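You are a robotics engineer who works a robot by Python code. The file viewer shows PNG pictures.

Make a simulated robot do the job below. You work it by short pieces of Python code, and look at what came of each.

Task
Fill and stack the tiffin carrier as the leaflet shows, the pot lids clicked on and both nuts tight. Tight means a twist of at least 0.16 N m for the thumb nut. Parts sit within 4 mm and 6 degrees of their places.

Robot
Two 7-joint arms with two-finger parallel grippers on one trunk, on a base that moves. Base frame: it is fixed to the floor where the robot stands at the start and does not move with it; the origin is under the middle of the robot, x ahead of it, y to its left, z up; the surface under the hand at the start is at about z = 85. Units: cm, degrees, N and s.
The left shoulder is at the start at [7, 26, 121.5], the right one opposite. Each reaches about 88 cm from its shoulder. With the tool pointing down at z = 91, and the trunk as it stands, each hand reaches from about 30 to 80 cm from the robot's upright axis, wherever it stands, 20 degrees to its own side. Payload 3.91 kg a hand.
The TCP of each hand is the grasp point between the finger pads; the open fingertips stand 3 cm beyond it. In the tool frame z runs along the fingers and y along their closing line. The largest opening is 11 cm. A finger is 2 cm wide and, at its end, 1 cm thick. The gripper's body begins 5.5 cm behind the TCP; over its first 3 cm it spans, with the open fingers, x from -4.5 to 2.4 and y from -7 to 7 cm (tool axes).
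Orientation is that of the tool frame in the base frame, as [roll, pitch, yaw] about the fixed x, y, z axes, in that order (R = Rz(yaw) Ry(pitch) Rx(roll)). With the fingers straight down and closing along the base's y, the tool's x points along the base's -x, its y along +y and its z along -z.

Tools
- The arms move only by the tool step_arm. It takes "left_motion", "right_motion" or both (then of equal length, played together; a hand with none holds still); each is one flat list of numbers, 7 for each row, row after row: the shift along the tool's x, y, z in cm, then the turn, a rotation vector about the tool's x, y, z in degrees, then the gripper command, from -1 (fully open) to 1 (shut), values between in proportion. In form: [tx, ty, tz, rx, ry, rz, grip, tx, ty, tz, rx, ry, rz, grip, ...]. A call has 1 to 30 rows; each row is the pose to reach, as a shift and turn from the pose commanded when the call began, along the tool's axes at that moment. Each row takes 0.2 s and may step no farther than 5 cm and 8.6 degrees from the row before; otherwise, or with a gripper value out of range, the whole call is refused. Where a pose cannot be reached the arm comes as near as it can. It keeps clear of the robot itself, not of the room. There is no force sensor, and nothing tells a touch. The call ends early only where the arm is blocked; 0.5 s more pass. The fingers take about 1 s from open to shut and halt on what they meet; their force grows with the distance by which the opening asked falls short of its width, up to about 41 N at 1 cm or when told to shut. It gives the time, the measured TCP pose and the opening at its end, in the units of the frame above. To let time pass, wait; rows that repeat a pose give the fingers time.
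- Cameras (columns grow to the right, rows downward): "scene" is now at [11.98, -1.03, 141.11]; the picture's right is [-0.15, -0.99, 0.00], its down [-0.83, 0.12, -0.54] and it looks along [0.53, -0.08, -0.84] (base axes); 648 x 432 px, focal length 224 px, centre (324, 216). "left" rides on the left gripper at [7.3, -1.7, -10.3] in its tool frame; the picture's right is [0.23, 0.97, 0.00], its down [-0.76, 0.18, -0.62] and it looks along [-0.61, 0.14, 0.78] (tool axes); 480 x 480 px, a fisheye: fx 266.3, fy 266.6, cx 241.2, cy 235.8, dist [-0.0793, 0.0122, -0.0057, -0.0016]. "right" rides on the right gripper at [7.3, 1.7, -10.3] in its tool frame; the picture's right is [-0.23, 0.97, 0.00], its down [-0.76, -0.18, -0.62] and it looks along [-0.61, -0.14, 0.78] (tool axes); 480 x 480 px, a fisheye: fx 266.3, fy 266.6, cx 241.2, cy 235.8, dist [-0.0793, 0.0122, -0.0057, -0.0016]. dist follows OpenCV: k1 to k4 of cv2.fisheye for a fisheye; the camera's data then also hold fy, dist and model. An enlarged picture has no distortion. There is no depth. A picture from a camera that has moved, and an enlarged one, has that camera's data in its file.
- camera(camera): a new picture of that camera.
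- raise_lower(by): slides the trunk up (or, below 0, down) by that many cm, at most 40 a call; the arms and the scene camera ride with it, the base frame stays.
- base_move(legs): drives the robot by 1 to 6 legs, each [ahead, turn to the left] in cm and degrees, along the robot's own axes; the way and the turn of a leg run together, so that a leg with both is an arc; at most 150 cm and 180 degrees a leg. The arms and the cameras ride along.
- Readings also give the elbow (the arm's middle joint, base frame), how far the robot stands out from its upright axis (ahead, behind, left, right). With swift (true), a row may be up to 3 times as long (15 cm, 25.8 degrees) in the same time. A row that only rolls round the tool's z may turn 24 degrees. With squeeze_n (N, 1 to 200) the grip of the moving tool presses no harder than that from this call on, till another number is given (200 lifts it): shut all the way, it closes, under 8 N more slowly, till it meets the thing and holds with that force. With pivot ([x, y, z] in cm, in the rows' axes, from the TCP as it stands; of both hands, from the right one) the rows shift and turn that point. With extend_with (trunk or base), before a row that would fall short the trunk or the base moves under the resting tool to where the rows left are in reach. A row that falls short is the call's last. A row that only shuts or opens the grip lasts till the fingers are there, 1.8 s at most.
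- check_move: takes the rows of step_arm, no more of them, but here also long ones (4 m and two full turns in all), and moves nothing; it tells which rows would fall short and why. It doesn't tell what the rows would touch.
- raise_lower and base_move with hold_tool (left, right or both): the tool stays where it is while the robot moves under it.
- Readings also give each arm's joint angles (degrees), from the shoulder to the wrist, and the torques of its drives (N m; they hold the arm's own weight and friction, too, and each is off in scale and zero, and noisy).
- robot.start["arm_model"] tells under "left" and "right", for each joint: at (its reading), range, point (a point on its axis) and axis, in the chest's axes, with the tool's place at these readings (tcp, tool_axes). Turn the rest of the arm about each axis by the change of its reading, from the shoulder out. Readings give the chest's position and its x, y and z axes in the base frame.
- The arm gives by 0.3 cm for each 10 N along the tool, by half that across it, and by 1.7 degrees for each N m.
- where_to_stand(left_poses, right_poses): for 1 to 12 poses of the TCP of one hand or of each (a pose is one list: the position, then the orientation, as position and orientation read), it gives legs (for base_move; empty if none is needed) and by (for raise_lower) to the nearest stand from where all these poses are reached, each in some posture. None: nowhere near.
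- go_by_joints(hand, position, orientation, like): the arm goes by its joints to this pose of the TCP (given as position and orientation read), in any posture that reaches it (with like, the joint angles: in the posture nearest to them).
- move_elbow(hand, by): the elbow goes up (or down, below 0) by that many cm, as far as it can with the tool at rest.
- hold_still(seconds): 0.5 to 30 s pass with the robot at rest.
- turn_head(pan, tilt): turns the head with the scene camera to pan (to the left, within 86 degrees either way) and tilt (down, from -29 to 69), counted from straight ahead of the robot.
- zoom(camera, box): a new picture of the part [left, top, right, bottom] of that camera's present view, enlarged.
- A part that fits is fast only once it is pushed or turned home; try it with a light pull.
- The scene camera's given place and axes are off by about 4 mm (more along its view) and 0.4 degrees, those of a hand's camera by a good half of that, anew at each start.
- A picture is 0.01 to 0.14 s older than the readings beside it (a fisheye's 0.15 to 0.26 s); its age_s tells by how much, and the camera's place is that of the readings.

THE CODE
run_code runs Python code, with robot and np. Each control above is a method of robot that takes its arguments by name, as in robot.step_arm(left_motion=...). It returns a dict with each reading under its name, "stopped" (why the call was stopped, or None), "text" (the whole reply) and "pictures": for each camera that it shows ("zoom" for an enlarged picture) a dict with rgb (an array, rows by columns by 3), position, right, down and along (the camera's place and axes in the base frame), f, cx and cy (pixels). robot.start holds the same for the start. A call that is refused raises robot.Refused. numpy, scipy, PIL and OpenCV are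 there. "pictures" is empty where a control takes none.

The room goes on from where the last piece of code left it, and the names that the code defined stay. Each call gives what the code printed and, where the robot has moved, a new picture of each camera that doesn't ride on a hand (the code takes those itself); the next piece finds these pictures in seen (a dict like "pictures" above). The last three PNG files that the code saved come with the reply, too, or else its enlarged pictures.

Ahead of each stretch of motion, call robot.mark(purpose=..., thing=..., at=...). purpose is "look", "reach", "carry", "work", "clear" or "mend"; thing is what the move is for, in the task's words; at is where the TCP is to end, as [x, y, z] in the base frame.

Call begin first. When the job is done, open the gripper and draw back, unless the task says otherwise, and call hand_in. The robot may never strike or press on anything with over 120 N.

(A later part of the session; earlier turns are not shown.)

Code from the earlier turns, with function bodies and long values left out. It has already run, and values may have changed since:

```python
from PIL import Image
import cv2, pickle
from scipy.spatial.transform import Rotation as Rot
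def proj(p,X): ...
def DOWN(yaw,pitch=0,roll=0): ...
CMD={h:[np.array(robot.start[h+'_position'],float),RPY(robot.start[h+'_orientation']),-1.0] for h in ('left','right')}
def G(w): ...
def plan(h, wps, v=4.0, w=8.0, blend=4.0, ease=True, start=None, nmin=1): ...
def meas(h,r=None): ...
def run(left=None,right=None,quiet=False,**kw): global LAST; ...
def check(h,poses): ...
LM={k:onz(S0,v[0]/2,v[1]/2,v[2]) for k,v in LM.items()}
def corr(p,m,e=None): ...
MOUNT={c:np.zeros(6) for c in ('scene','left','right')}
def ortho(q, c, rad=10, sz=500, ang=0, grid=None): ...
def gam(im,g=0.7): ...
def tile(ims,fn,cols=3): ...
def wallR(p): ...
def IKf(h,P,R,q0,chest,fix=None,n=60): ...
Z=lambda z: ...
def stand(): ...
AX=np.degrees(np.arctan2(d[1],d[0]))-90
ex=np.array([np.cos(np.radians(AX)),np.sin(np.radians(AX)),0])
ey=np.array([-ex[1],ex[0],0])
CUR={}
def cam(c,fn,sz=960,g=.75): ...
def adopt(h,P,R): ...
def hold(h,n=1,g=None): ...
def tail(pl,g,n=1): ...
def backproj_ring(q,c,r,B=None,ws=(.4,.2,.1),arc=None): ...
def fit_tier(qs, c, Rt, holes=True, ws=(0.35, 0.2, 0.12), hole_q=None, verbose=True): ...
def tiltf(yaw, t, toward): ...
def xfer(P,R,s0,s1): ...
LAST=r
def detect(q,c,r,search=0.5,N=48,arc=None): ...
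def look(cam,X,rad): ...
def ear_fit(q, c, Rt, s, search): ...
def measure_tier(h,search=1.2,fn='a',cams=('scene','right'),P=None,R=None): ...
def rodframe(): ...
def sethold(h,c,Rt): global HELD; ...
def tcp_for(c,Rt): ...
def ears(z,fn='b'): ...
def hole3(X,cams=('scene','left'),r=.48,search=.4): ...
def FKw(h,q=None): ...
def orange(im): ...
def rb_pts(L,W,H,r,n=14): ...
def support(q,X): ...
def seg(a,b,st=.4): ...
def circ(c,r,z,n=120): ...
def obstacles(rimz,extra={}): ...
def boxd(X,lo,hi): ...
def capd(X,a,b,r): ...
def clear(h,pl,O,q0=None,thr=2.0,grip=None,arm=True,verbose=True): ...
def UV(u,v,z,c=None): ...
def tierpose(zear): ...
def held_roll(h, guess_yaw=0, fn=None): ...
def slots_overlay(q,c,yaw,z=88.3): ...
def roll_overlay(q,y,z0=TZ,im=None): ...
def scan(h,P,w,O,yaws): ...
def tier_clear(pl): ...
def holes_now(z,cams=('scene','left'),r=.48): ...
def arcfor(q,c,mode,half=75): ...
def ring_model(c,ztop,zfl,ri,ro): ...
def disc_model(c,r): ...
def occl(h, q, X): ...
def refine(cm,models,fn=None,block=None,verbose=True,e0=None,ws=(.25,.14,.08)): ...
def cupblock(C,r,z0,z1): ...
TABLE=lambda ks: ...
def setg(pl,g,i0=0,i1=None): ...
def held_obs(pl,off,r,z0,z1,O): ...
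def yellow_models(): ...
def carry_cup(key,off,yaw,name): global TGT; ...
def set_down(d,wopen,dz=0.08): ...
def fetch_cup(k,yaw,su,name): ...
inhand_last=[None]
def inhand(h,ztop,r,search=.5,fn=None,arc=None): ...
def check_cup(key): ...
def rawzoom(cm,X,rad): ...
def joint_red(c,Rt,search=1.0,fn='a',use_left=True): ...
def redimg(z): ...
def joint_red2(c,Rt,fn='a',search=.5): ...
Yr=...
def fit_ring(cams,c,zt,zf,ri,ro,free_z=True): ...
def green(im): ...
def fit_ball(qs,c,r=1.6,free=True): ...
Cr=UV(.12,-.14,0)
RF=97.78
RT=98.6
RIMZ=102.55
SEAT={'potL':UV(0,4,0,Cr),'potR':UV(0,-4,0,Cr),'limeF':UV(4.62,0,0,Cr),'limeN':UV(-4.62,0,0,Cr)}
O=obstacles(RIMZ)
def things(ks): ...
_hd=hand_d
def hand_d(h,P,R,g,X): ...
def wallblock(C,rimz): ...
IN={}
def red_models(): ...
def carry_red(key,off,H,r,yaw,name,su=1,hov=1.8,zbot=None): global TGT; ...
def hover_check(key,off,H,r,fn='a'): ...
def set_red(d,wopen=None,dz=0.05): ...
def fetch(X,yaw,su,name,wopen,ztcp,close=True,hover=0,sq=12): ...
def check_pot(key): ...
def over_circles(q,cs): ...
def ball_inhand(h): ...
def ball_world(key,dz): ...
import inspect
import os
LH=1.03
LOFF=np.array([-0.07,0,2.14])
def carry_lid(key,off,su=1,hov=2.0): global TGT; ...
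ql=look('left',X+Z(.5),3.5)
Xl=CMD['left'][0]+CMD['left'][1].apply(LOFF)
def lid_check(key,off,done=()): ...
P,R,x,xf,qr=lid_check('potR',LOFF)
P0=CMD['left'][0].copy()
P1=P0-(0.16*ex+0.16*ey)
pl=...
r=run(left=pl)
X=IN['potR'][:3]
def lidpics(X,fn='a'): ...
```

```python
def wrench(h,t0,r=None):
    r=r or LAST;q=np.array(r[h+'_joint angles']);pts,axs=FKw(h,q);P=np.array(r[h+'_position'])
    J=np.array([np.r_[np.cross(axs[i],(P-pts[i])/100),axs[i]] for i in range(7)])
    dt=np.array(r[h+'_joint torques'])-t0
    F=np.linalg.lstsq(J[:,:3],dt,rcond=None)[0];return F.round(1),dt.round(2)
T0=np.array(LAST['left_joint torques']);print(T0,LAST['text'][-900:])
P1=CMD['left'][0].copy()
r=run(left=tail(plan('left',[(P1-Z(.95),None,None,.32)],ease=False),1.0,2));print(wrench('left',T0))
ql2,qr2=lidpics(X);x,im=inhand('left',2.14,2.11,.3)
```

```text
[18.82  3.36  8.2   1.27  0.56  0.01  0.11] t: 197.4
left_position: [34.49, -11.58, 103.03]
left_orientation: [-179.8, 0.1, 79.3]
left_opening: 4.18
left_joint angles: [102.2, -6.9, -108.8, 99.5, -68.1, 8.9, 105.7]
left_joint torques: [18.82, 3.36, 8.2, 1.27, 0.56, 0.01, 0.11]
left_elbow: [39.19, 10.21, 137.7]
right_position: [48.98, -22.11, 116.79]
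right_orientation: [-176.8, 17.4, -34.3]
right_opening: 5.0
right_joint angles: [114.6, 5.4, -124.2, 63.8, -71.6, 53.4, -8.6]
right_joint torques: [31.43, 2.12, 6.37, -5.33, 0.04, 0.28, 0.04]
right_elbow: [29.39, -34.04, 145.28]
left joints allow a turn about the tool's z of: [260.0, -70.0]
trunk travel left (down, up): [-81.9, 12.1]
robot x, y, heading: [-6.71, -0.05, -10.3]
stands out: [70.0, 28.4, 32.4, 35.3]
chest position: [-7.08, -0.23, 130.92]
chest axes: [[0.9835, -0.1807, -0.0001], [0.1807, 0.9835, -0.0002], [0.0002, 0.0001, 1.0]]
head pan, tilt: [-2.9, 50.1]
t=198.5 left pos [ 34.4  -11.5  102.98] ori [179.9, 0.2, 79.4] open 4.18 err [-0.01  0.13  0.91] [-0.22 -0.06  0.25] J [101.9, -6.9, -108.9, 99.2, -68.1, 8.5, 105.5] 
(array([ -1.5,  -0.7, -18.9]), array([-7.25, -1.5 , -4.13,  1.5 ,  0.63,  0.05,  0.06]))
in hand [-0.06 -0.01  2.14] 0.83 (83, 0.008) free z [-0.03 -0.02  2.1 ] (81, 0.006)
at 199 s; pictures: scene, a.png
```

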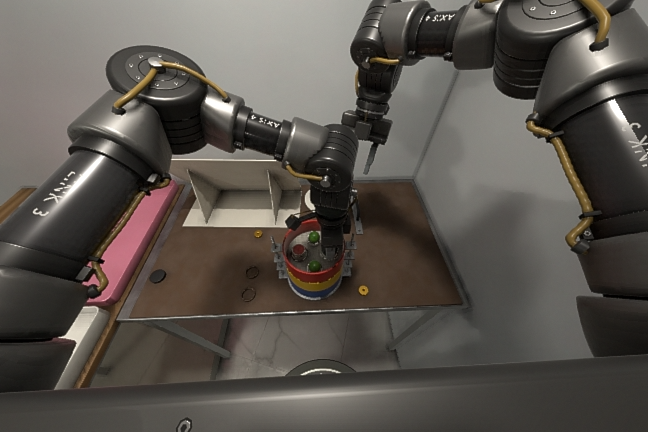

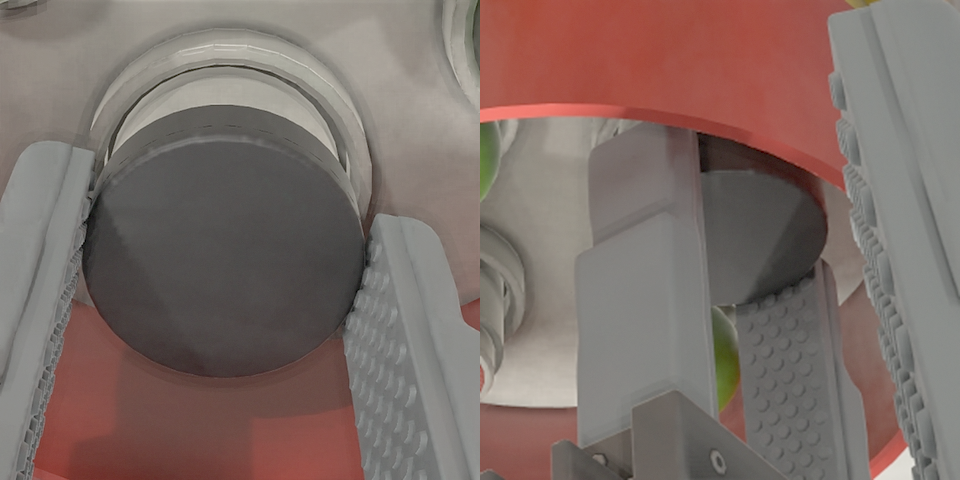

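```python
Ps=P1.copy();Ps[2]=102.98
def handzoom(h,box=(150,110,330,290)): return robot.zoom(camera=h,box=list(box))['pictures']['zoom']['rgb']
i0=handzoom('left')
r=run(left=tail(plan('left',[(Ps+Z(.5),None,None,.5)],ease=False),1.0,1));print(wrench('left',T0))
i1=handzoom('left');qr=look('right',X+Z(.3),3.5)
tile([gam(i0,.55),gam(i1,.55),gam(qr['rgb'],.55)],'a',3)
```

```text
t=199.6 left pos [ 34.48 -11.56 103.47] ori [-180.0, -0.1, 79.1] open 4.18 err [ 0.07  0.07 -0.01] [ 0.1  -0.02 -0.06] J [102.4, -6.8, -108.3, 99.6, -68.6, 9.1, 105.8] 
(array([0.6, 0.2, 5.2]), array([ 1.86,  0.98,  1.23, -0.36,  0.2 ,  0.05,  0.  ]))
at 200 s; pictures: scene, a.png
```

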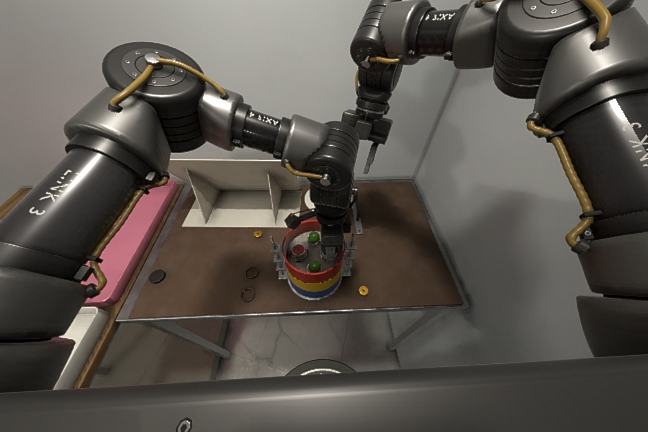

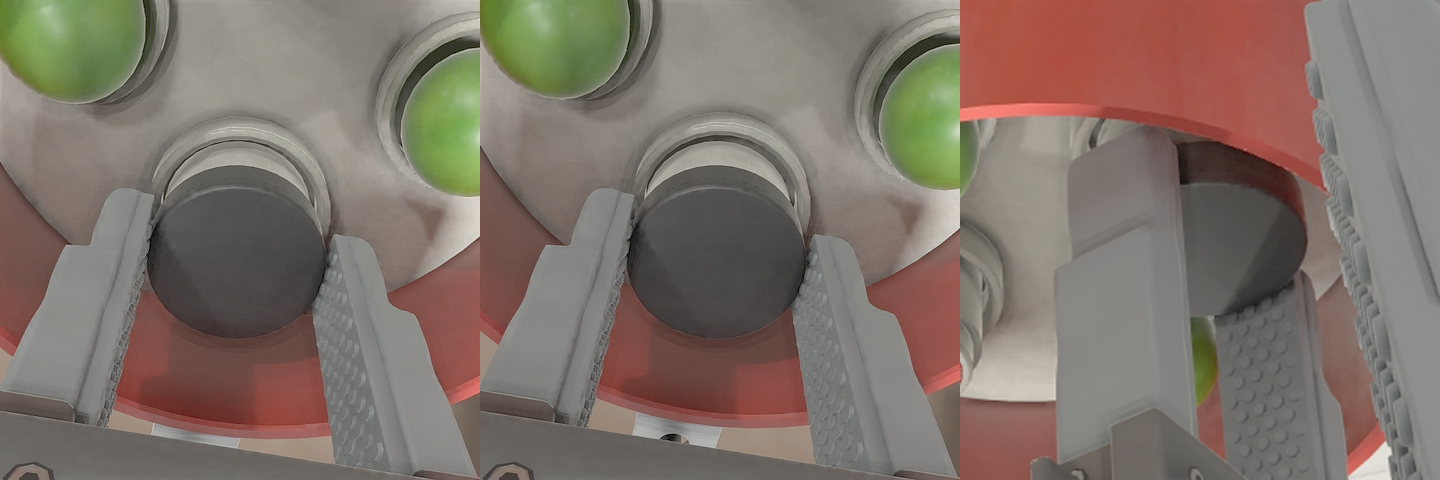

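```python
robot.mark(purpose='clear',thing='pot lid',at=Ps.round(1).tolist())
run(left=tail(tail(plan('left',[(Ps-Z(.03),None,None,.3)],ease=False),1.0,1),G(5.3)))
LTOP=100.87
q=robot.zoom(camera='scene',box=[60,150,280,350])['pictures']['zoom'];Image.fromarray(gam(q['rgb'],.6)).resize((q['rgb'].shape[1]*2,q['rgb'].shape[0]*2),Image.LANCZOS).save('a.png')
fl=sorted(os.listdir('pics'));print(len(fl),[f for f in fl if 'zoom' not in f][:60])
```

```text
t=201.0 left pos [ 34.48 -11.52 102.92] ori [-179.7, 0.1, 79.2] open 5.31 err [ 0.07  0.11 -0.03] [-0.04  0.31  0.04] J [101.8, -6.7, -108.6, 99.4, -68.3, 8.5, 105.5] 
2722 ['000_left.json', '000_left.png', '000_right.json', '000_right.png', '000_scene.json', '000_scene.png', '001_scene.json', '001_scene.png', '005_left.json', '005_left.png', '006_right.json', '006_right.png', '007_scene.json', '007_scene.png', '008_scene.json', '008_scene.png', '009_left.json', '009_left.png', '010_right.json', '010_right.png', '018_scene.json', '018_scene.png', '024_scene.json', '024_scene.png', '025_scene.json', '025_scene.png', '054_left.json', '054_left.png', '080_right.json', '080_right.png', '1000_scene.json', '1000_scene.png', '1002_right.json', '1002_right.png', '1004_left.json', '1004_left.png', '1006_scene.json', '1006_scene.png', '1008_right.json', '1008_right.png', '1010_right.json', '1010_right.png', '1012_right.json', '1012_right.png', '1014_right.json', '1014_right.png', '1016_right.json', '1016_right.png', '1018_left.json', '1018_left.png', '1020_right.json', '1020_right.png', '1022_scene.json', '1022_scene.png', '1024_scene.json', '1024_scene.png', '1025_scene.json', '1025_scene.png', '1027_right.json', '1027_right.png']
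at 201 s; pictures: scene, a.png
```

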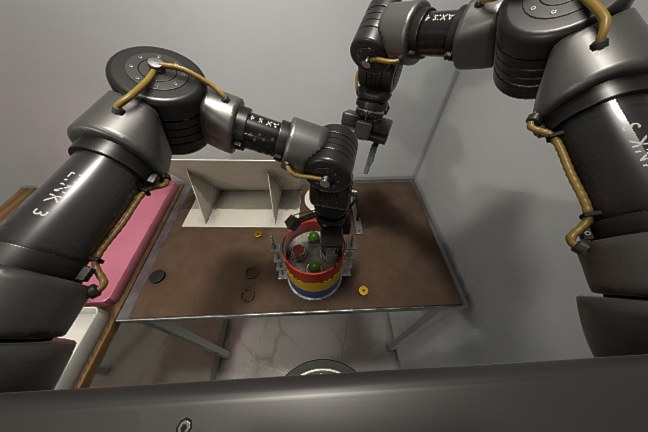

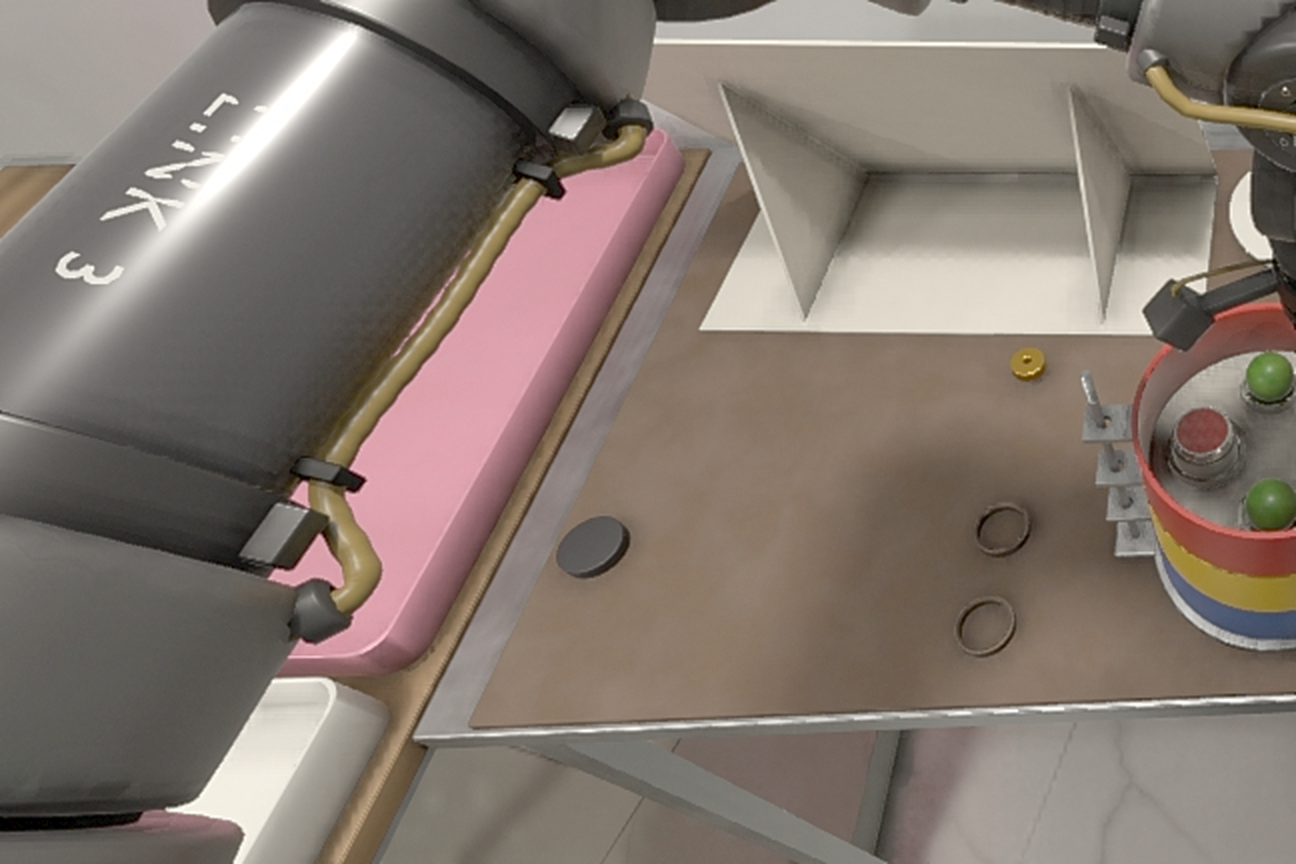

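```python
import json
j=json.load(open('pics/000_scene.json'));print(j)
p0=robot.start['pictures']['scene'];pn=robot.camera(camera='scene')['pictures']['scene']
ims=[]
for z in (86,90,94):
    c=UV(0,60,z)
    for p in (p0,pn): ims.append(gam(ortho(corr(p,MOUNT['scene']),c,rad=30,sz=400,ang=AX,grid=5),.6))
tile(ims[0::2]+ims[1::2],'a',3)
```

```text
{'position': [11.98, -1.03, 141.11], 'right': [-0.1467, -0.9892, 0.0], 'down': [-0.8329, 0.1235, -0.5394], 'along': [0.5336, -0.0792, -0.842], 'f': 223.7, 'cx': 324.0, 'cy': 216.0, 'age_s': 0.052}
at 201 s; pictures: a.png
```

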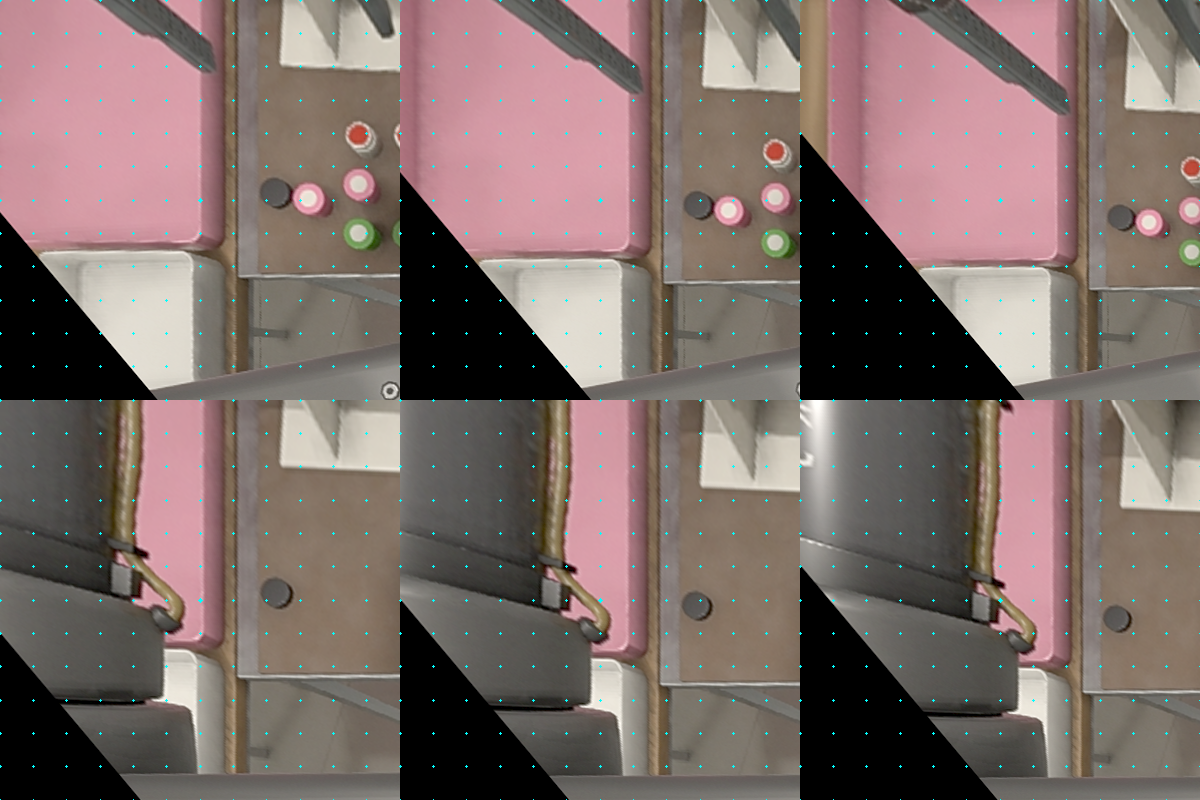

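```python
P0=CMD['left'][0];gp=LM['lid1']*[1,1,0]+Z(89.25)
robot.mark(purpose='reach',thing='pot lid',at=gp.round(1).tolist())
pl=plan('left',[(P0*[1,1,0]+Z(110.5),None,None,3),(UV(0,12,113),None,None),(gp+Z(11),None,None,4.6),(gp,None,None,2.5)],v=4.6,blend=[4,4,5])
pl=setg(pl,G(5.6),5)
clear('left',pl,O,thr=3);t=check('left',pl)['text'];print(t[:200])
assert 'every row' in t and clear('left',pl,O,verbose=False)>.7
run(left=tail(tail(pl,G(5.6)),1.0),squeeze_n=35)
CUR['left']=None;CUR['right']=None
x,im=inhand('left',2.14,2.11,.5)
q=look('scene',IN['potR'][:3],3.4);xr=IN['potR'][:3]*[1,1,0]+Z(LTOP);c,sc,info=detect(q,xr,2.11,.5);print('lid R',c,info,(c-SEAT['potR'])@ex,(c-SEAT['potR'])@ey)
q2=look('right',IN['potR'][:3],3.4)
check_pot('potL')
tile([im,over_circles(q,[(c,2.11)]),gam(q2['rgb'],.6)],'a',3)
```

```text
left 19 rows; ikerr 0.0 wall 62.9 q [90, 62, -125, 97, -56, -4, 34] {'rodR-motor': (2.7, 0), 'tier-tip': (1.2, 0), 'tier-fing': (2.2, 0)}
every row is in reach
t=206.5 left pos [44.79 39.55 89.36] ori [-179.9, 0.0, 79.2] open 4.16 err [-0.17 -0.09  0.11] [0.02 0.1  0.04] J [89.0, 62.1, -123.1, 97.2, -56.3, -4.3, 33.5] 
in hand [-0.01 -0.01  2.14] 0.91 (77, 0.006) free z [ 0.02 -0.01  2.11] (77, 0.006)
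lid R [ 34.59 -11.61 100.87] (90, 0.012) 0.06478664148718781 -0.13178752820357786
potL off u,v [-0.01  0.03] (90, 0.01) stereo [ 0.03  0.04 -0.08]
at 207 s; pictures: scene, a.png
```

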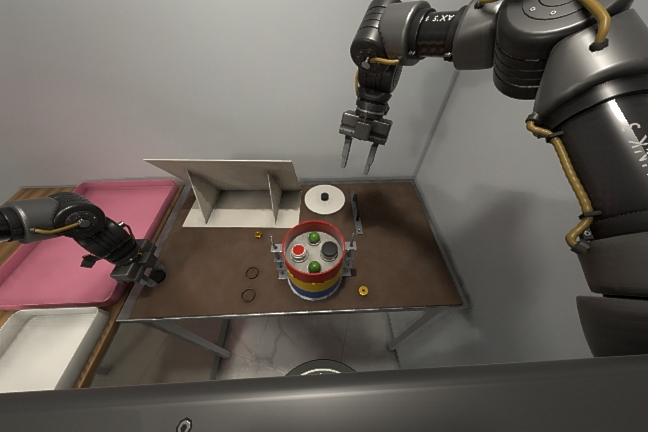

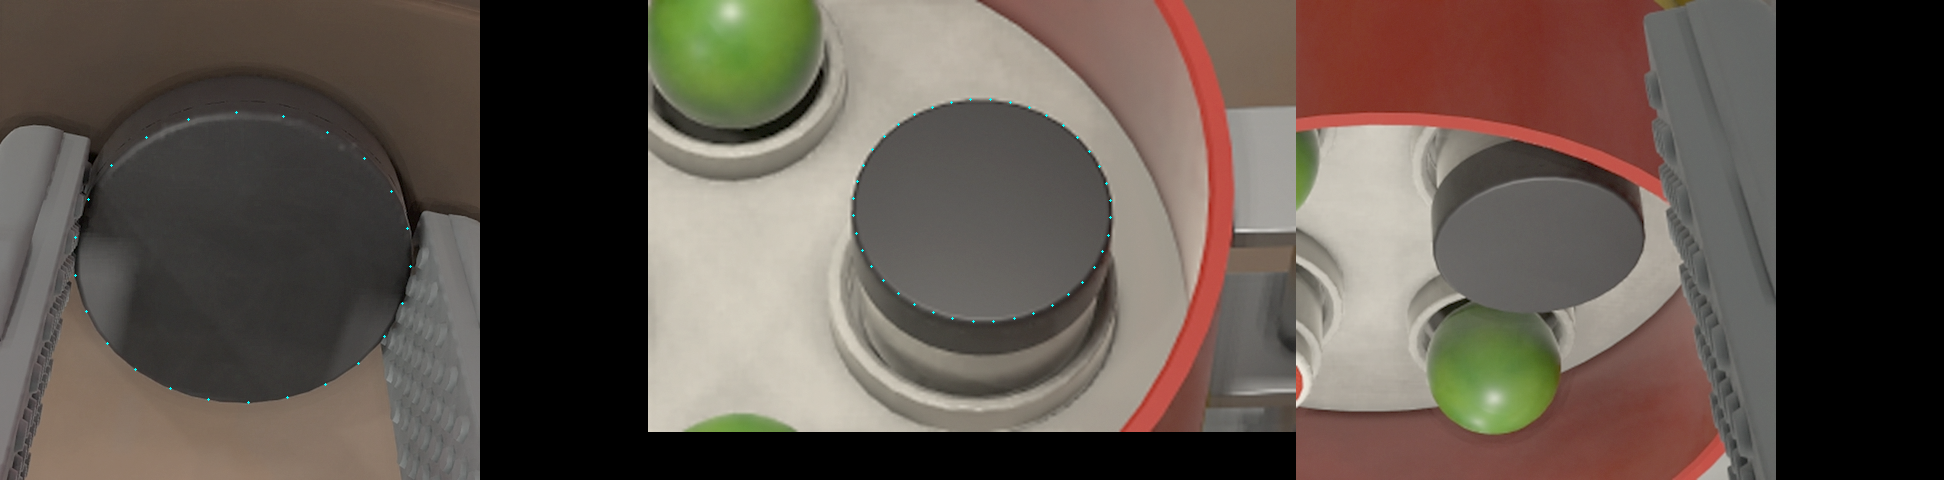

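```python
IN['potR']=np.r_[c[:2],100.6,1.55]
LOFF=np.array([0.0,-0.01,2.12]);Rd=DOWN(Yr+90);X=IN['potL'][:3]
TGT=X*[1,1,0]+Z(LTOP)-Rd.apply(LOFF)-0.1*ex-0.08*ey;P0=CMD['left'][0]
robot.mark(purpose='carry',thing='pot lid',at=TGT.round(1).tolist())
pl=plan('left',[(P0+Z(10),None,None,3),(UV(0,15,113),None,None),(TGT*[1,1,0]+Z(112.3),None,None),(TGT+Z(2.1),None,None,2.5)],v=4.6,blend=[5,4,2.2])
w=G(4.2);clear('left',pl,O,grip=w,thr=3);b=held_obs(pl,LOFF,2.12,2.12,3.15,O);t=check('left',pl)['text'];print(b,t[:100])
assert 'every row' in t and b>.8 and clear('left',pl,O,grip=w,verbose=False)>.7
run(left=pl);CUR['left']=None;CUR['right']=None
P,R,x,xf,qr=lid_check('potL',LOFF,done=('potR',))
```

```text
left 17 rows; ikerr 0.0 wall 71.0 q [103, 6, -106, 112, -72, 7, 105] {'tier-tip': (2.0, 16)}
1.8 every row is in reach
t=210.4 left pos [ 36.02  -3.67 105.07] ori [-179.9, 0.1, 79.1] open 4.16 err [ 0.08 -0.03 -0.02] [-0.08  0.12 -0.06] J [106.4, 5.1, -110.2, 112.6, -66.5, 8.1, 105.8] 
left true-cmd [0.07 0.01 0.04] [-0.03  0.07  0.9 ] n 120 med 0.015 inl 0.91
right true-cmd [0.27 0.1  0.01] [-0.26  0.03  0.31] n 205 med 0.026 inl 0.86
in hand [ 0.01 -0.02  2.12] 1.23 (64, 0.006) free z [ 0.05 -0.03  2.07] (62, 0.005)
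fixed z lid top - pot top u,v,z [-0.05 -0.04  2.41]
free z lid top - pot top u,v,z [-0.06 -0.01  2.46]
at 210 s; pictures: scene, a.png, b.png, c.png
```

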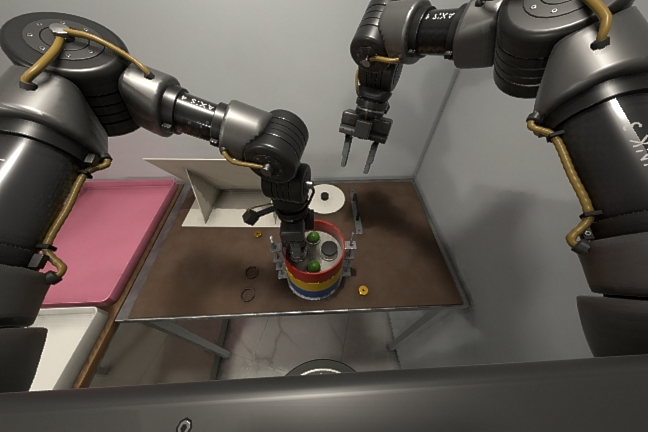

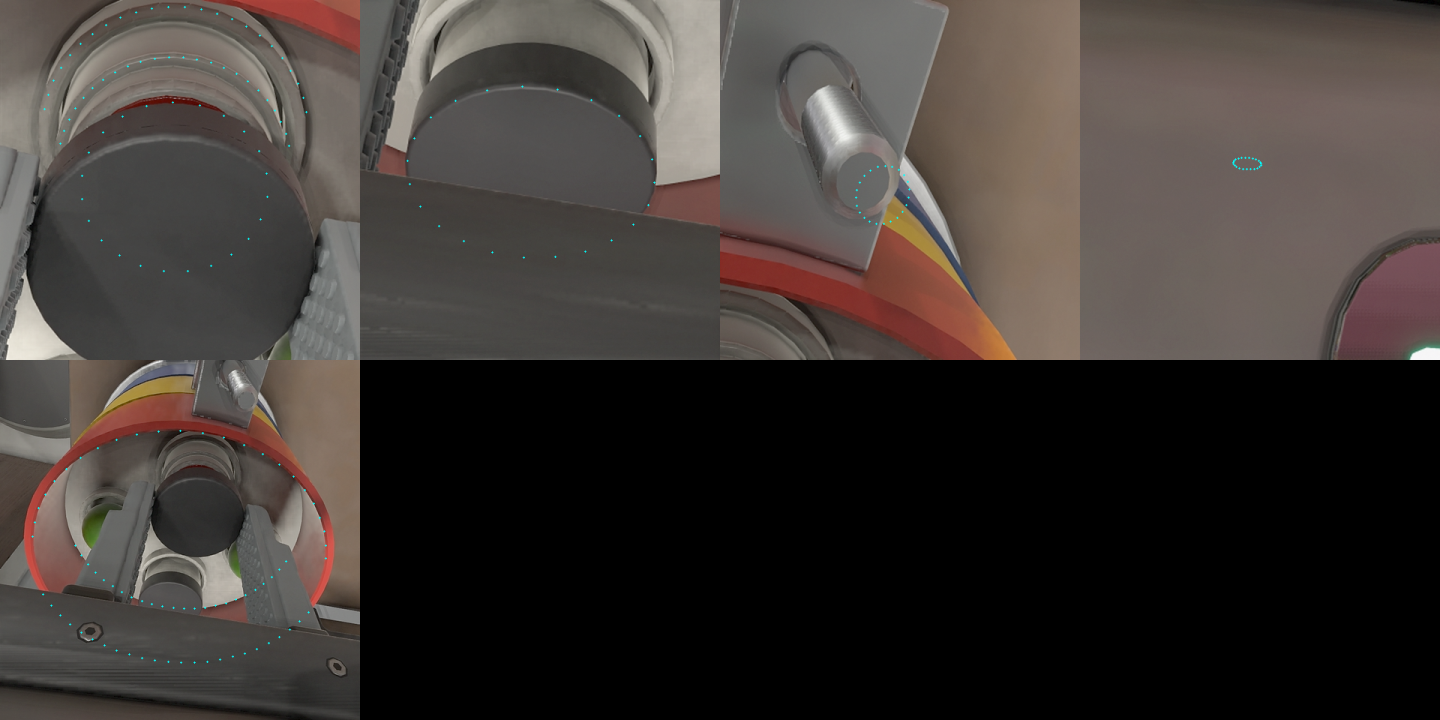

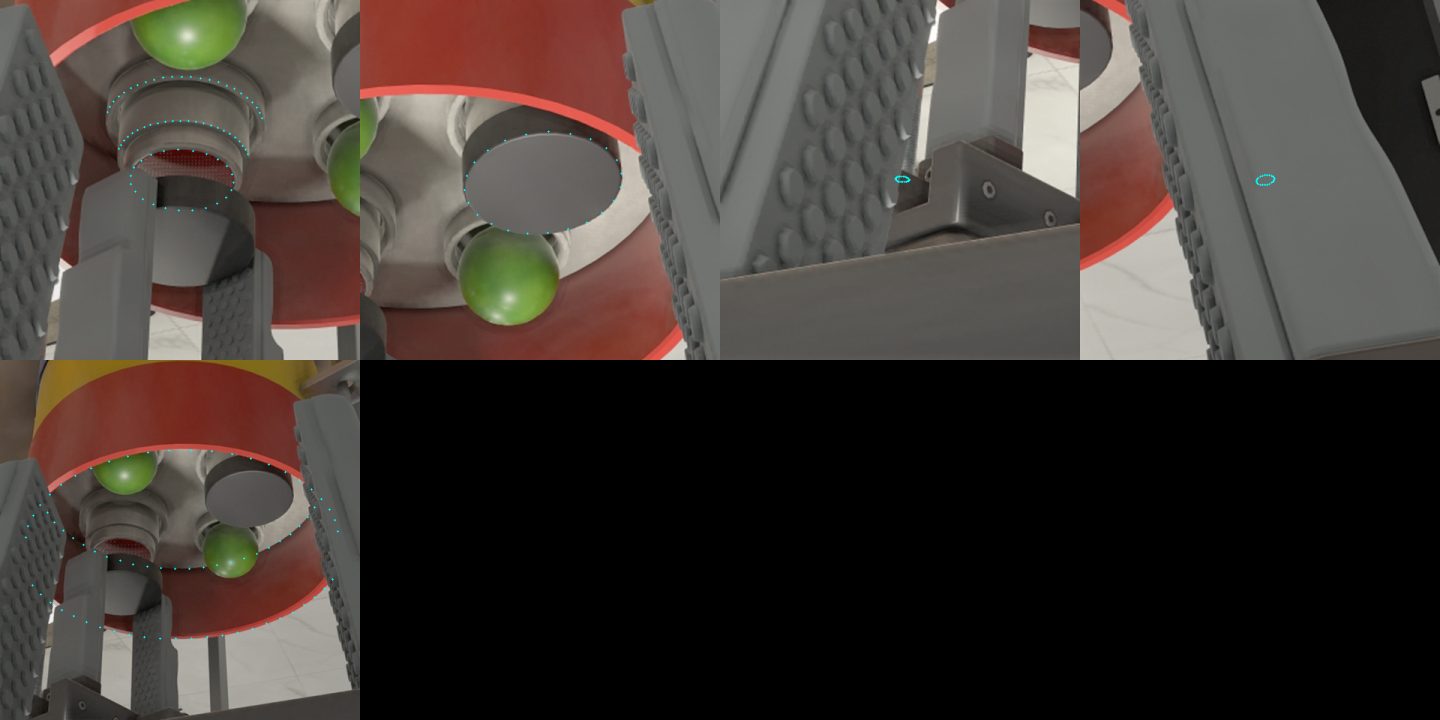

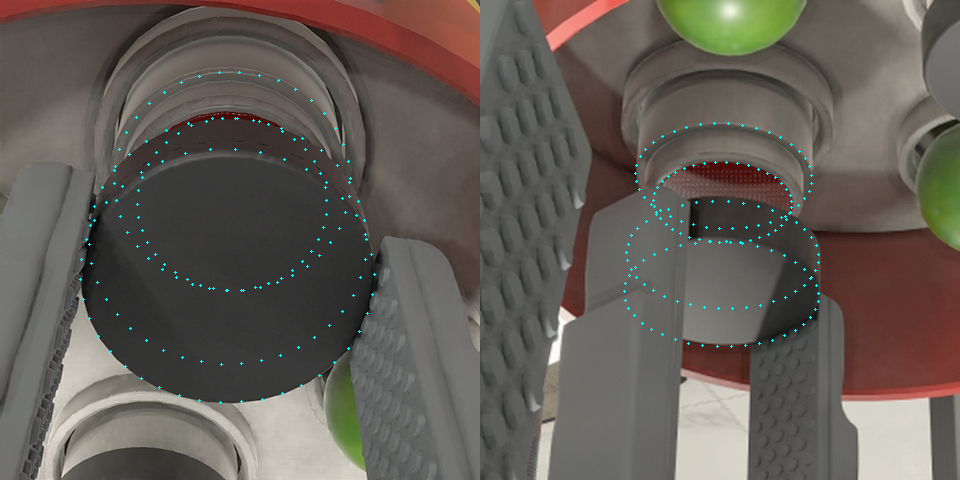

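```python
P0=CMD['left'][0].copy();P1=P0+0.01*ex+0.08*ey;T0=np.array(LAST['left_joint torques'])
robot.mark(purpose='work',thing='pot lid',at=(P1-Z(2.1)).round(1).tolist())
pl=tail(plan('left',[(P1-Z(.6),None,None,.7),(P1-Z(1.2),None,None,.6),(P1-Z(3.0),None,None,.32)],blend=0,ease=False),1.0,2)
r=run(left=pl);print(wrench('left',T0));zs=r['left_position'][2]
CUR['left']=None;CUR['right']=None
i0=handzoom('left');x,im=inhand('left',2.12,2.11,.3);qr0=look('right',X,3.5)
assert abs(zs-102.98)<.2
Ps=P1.copy();Ps[2]=zs
r=run(left=tail(plan('left',[(Ps+Z(.5),None,None,.5)],ease=False),1.0,1));print(wrench('left',T0))
i1=handzoom('left');qr=look('right',X,3.5)
tile([gam(i0,.55),gam(i1,.55),gam(qr0['rgb'],.55),gam(qr['rgb'],.55)],'a',2)
```

```text
t=212.5 left pos [ 36.01  -3.57 102.94] ori [179.7, 0.3, 79.2] open 4.16 err [ 0.04 -0.01  0.85] [-0.35 -0.24  0.05] J [103.7, 4.8, -111.6, 111.6, -66.1, 5.1, 105.0] 
(array([ -1.2,  -2.6, -22.7]), array([-8.3 , -2.28, -4.51,  0.84,  0.69,  0.06, -0.03]))
in hand [ 0.01 -0.02  2.12] 0.99 (90, 0.014) free z [ 0.06 -0.03  2.05] (80, 0.005)
t=213.6 left pos [ 35.98  -3.54 103.52] ori [180.0, 0.1, 79.3] open 4.16 err [0.01 0.02 0.08] [-0.1   0.02  0.14] J [104.2, 4.9, -111.0, 112.1, -66.4, 5.9, 105.3] 
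(array([-0.8, -0.1,  1.1]), array([ 0.51, -0.67,  0.04,  0.2 ,  0.  ,  0.03,  0.  ]))
at 214 s; pictures: scene, a.png
```

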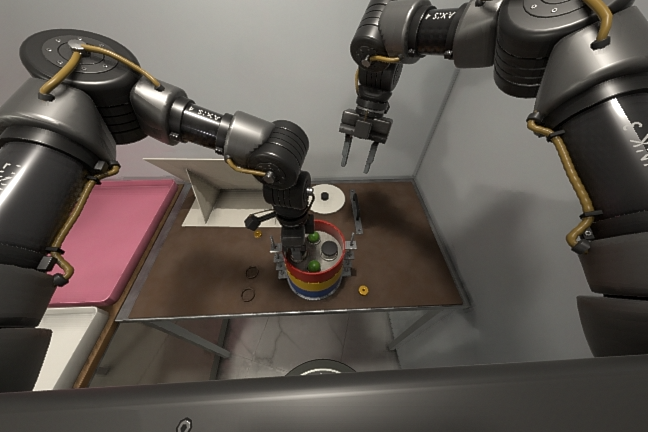

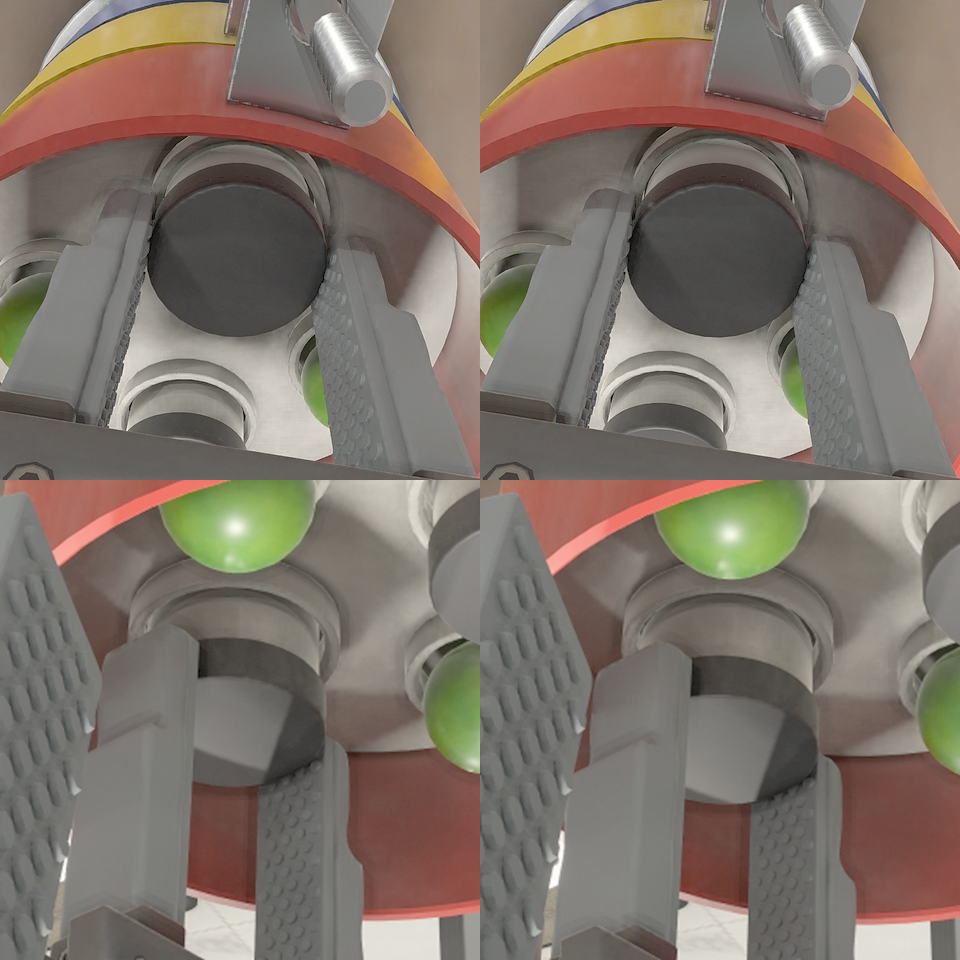

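```python
cr=lambda i:cv2.resize(gam(i[110:230,150:330],.5),None,fx=4,fy=4,interpolation=cv2.INTER_CUBIC)
q=look('right',X-Z(1),2.6)
tile([cr(i0),cr(i1),cv2.resize(gam(qr0['rgb'][70:260,120:380],.5),None,fx=2.5,fy=2.5,interpolation=cv2.INTER_CUBIC),gam(q['rgb'],.5)],'a',2)
```

```text
at 214 s; pictures: a.png
```

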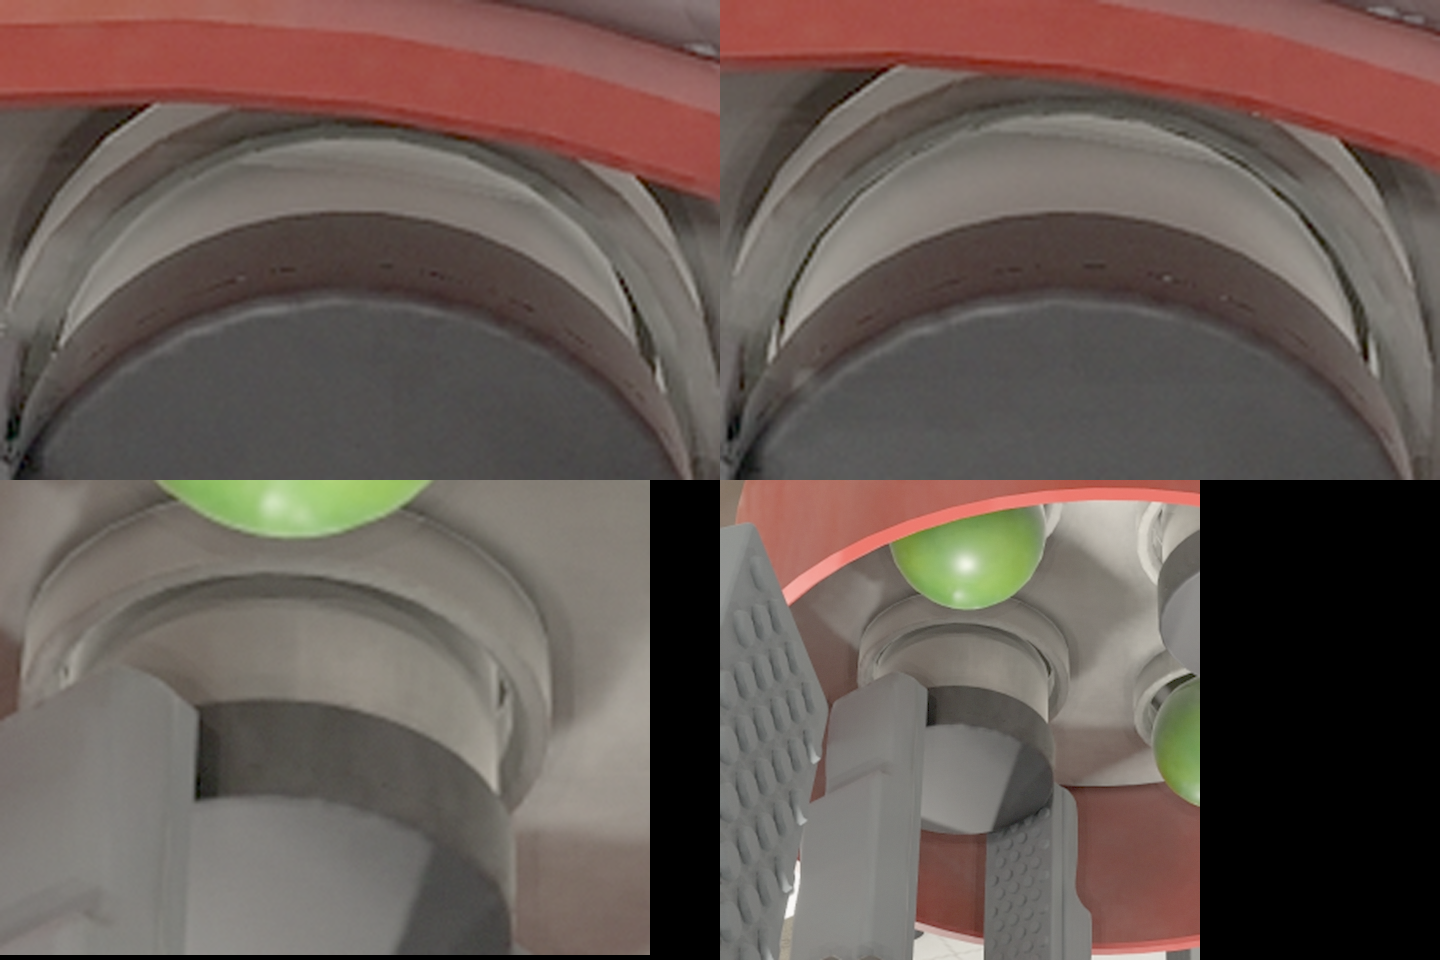

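```python
b=robot.camera(camera='right')['pictures']['right'];u,v=proj(corr(b,MOUNT['right']),X+np.array([1.3,-1.3,-.7]))
z=robot.zoom(camera='right',box=[int(u-30),int(v-30),int(u+30),int(v+30)])['pictures']['zoom']
fl=sorted([f for f in os.listdir('pics') if f.endswith('zoom.json')],key=lambda f:int(f.split('_')[0]))[-80:]
cand=[]
for f in fl:
    j=json.load(open('pics/'+f))
    if 110<j['position'][2]<114.5 and j['position'][1]<0 and j['position'][0]<42: cand.append(f);print(f,j['position'],round(j['f']))
Image.fromarray(gam(z['rgb'],.55)).resize((800,800),Image.LANCZOS).save('a.png')
```

```text
1378_zoom.json [38.23, -6.49, 113.55] 1371
1379_zoom.json [38.23, -6.49, 113.55] 1071
1380_zoom.json [38.23, -6.49, 113.55] 875
1381_zoom.json [38.23, -6.49, 113.55] 1263
1382_zoom.json [38.23, -6.49, 113.55] 112
1384_zoom.json [38.23, -6.49, 113.55] 1349
1451_zoom.json [34.23, -4.1, 113.47] 956
1455_zoom.json [34.23, -4.1, 113.47] 1224
1459_zoom.json [34.06, -4.09, 113.29] 956
1463_zoom.json [34.06, -4.09, 113.29] 1224
1465_zoom.json [34.06, -4.09, 113.29] 607
1467_zoom.json [34.03, -4.01, 113.69] 607
at 214 s; pictures: a.png
```

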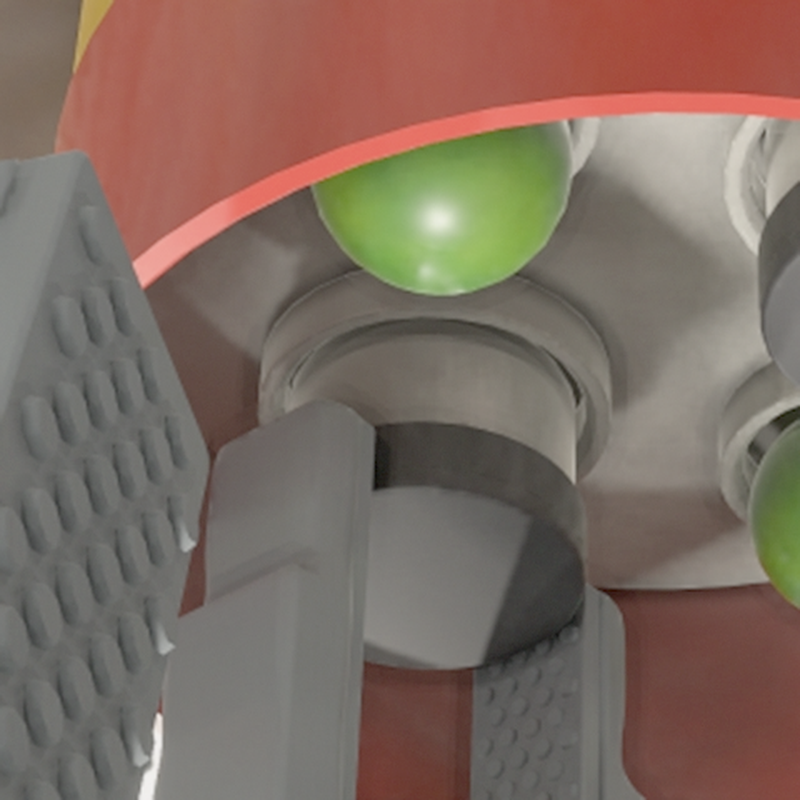

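```python
A=[np.array(Image.open(f'pics/{n}_zoom.png').convert('RGB')) for n in (1465,1467)]
j=json.load(open('pics/1469_zoom.json'));print(j['position'],j['f'])
B=[np.array(Image.open(f'pics/{n}_zoom.png').convert('RGB')) for n in (1461,1469)]
tile([cr(a) for a in A]+[cv2.resize(gam(b[90:250,60:400],.5),None,fx=2.1,fy=2.1,interpolation=cv2.INTER_CUBIC) for b in B],'a',2)
```

```text
[55.96, -29.57, 124.32] 1790.6
at 214 s; pictures: a.png
```

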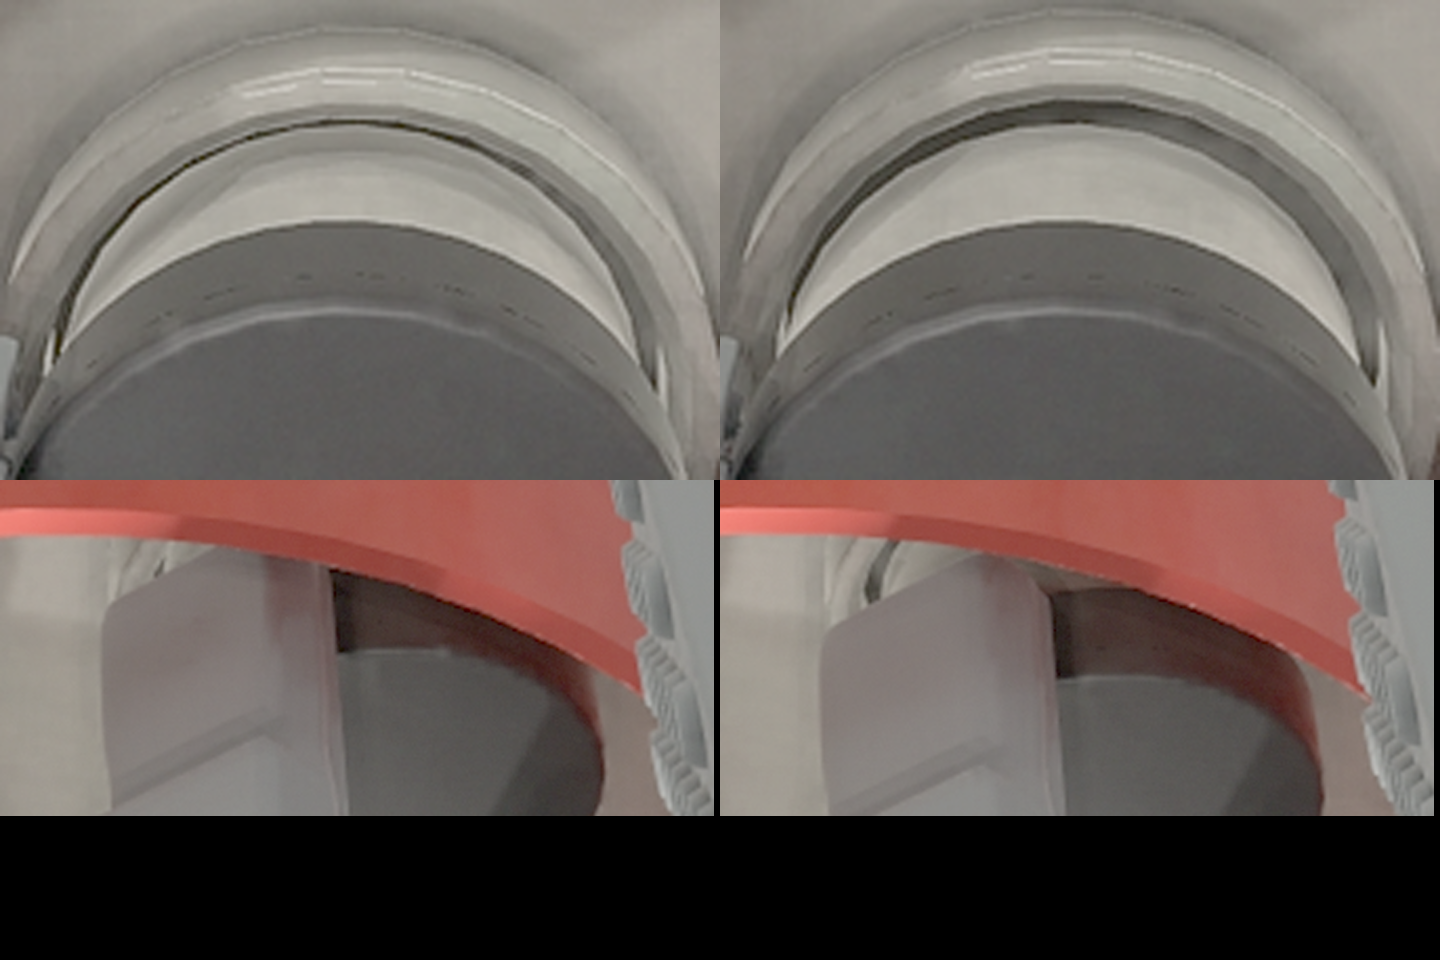

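```python
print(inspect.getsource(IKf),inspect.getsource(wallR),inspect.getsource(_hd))
def simq(h,P,R,cz,q0=None,st=None):
    x,y,hd=st or stand();Rz=Rot.from_euler('z',hd,degrees=True);o=np.array([x,y,0]);q=np.array(LAST[h+'_joint angles'] if q0 is None else q0,float)
    for i in range(3): q,e,el=IKf(h,Rz.inv().apply(P-o),Rz.inv()*R,q,np.array([0,0,cz]))
    return q.round(0).astype(int).tolist(),round(float(e),2)
KN=LM['knob']*[1,1,0];BARC=(LM['barF']+LM['barN'])/2
for cz in (131,125,121,117,113):
    for t in (0,8,15): print(cz,t,simq('right',KN+Z(90.3),tiltf(AX,t,AX),cz),simq('right',BARC*[1,1,0]+Z(91.5),tiltf(AX,t,AX),cz))
o=lambda R:[float(a) for a in R.as_euler('xyz',degrees=True)]
print(robot.where_to_stand(right_poses=[list(KN+Z(90.3))+o(DOWN(AX)),list(BARC*[1,1,0]+Z(91.5))+o(DOWN(AX)),list(Cr+Z(110))+o(DOWN(AX-90))])['text'])
```

```text
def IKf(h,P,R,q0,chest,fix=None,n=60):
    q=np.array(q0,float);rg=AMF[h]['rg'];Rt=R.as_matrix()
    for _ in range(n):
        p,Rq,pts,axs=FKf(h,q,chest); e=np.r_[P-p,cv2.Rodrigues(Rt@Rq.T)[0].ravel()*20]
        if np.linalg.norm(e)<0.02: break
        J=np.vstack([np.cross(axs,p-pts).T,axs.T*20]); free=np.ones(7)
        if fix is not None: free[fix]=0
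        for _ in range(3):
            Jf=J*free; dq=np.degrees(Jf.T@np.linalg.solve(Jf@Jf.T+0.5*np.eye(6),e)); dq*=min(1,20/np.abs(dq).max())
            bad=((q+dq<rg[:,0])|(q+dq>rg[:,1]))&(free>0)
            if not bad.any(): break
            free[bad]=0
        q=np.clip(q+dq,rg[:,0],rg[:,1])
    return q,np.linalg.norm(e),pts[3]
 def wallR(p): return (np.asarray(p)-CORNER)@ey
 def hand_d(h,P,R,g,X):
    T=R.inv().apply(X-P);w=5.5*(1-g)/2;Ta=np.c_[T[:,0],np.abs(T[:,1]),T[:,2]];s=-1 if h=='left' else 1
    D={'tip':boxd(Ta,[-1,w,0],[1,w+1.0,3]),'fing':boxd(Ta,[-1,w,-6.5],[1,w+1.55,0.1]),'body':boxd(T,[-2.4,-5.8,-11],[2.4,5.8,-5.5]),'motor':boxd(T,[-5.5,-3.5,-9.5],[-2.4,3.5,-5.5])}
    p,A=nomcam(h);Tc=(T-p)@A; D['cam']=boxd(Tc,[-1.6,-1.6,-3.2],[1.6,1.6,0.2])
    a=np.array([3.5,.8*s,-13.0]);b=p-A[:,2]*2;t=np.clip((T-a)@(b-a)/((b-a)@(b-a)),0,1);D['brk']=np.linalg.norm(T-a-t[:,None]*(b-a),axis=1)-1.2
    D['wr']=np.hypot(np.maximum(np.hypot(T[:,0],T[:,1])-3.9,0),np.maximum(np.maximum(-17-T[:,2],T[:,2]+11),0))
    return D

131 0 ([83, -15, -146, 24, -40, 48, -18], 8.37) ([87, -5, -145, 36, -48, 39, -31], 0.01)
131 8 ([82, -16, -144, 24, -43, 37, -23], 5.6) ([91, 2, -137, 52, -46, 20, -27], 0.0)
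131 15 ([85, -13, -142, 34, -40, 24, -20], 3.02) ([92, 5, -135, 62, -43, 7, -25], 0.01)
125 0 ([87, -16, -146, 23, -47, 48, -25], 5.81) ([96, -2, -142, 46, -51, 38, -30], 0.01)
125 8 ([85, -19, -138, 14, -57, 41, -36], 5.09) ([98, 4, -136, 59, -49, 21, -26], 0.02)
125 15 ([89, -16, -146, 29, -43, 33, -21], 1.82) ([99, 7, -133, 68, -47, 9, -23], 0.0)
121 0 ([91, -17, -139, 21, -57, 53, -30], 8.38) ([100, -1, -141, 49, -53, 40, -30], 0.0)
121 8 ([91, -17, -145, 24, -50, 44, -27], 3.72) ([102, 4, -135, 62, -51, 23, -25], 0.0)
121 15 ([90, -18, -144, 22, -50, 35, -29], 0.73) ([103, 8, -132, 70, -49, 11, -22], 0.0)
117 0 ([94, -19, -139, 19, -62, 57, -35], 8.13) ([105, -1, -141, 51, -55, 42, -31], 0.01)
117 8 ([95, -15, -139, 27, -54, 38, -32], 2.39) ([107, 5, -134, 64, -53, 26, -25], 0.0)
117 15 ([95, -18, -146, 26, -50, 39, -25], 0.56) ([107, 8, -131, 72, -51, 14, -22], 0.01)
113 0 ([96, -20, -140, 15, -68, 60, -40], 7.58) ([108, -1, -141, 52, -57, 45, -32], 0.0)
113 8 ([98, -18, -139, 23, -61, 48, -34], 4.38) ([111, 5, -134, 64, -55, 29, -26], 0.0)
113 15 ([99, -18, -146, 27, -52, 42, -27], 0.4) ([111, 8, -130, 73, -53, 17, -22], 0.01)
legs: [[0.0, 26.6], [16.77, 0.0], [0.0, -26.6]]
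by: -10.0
at 214 s; pictures: scene
```

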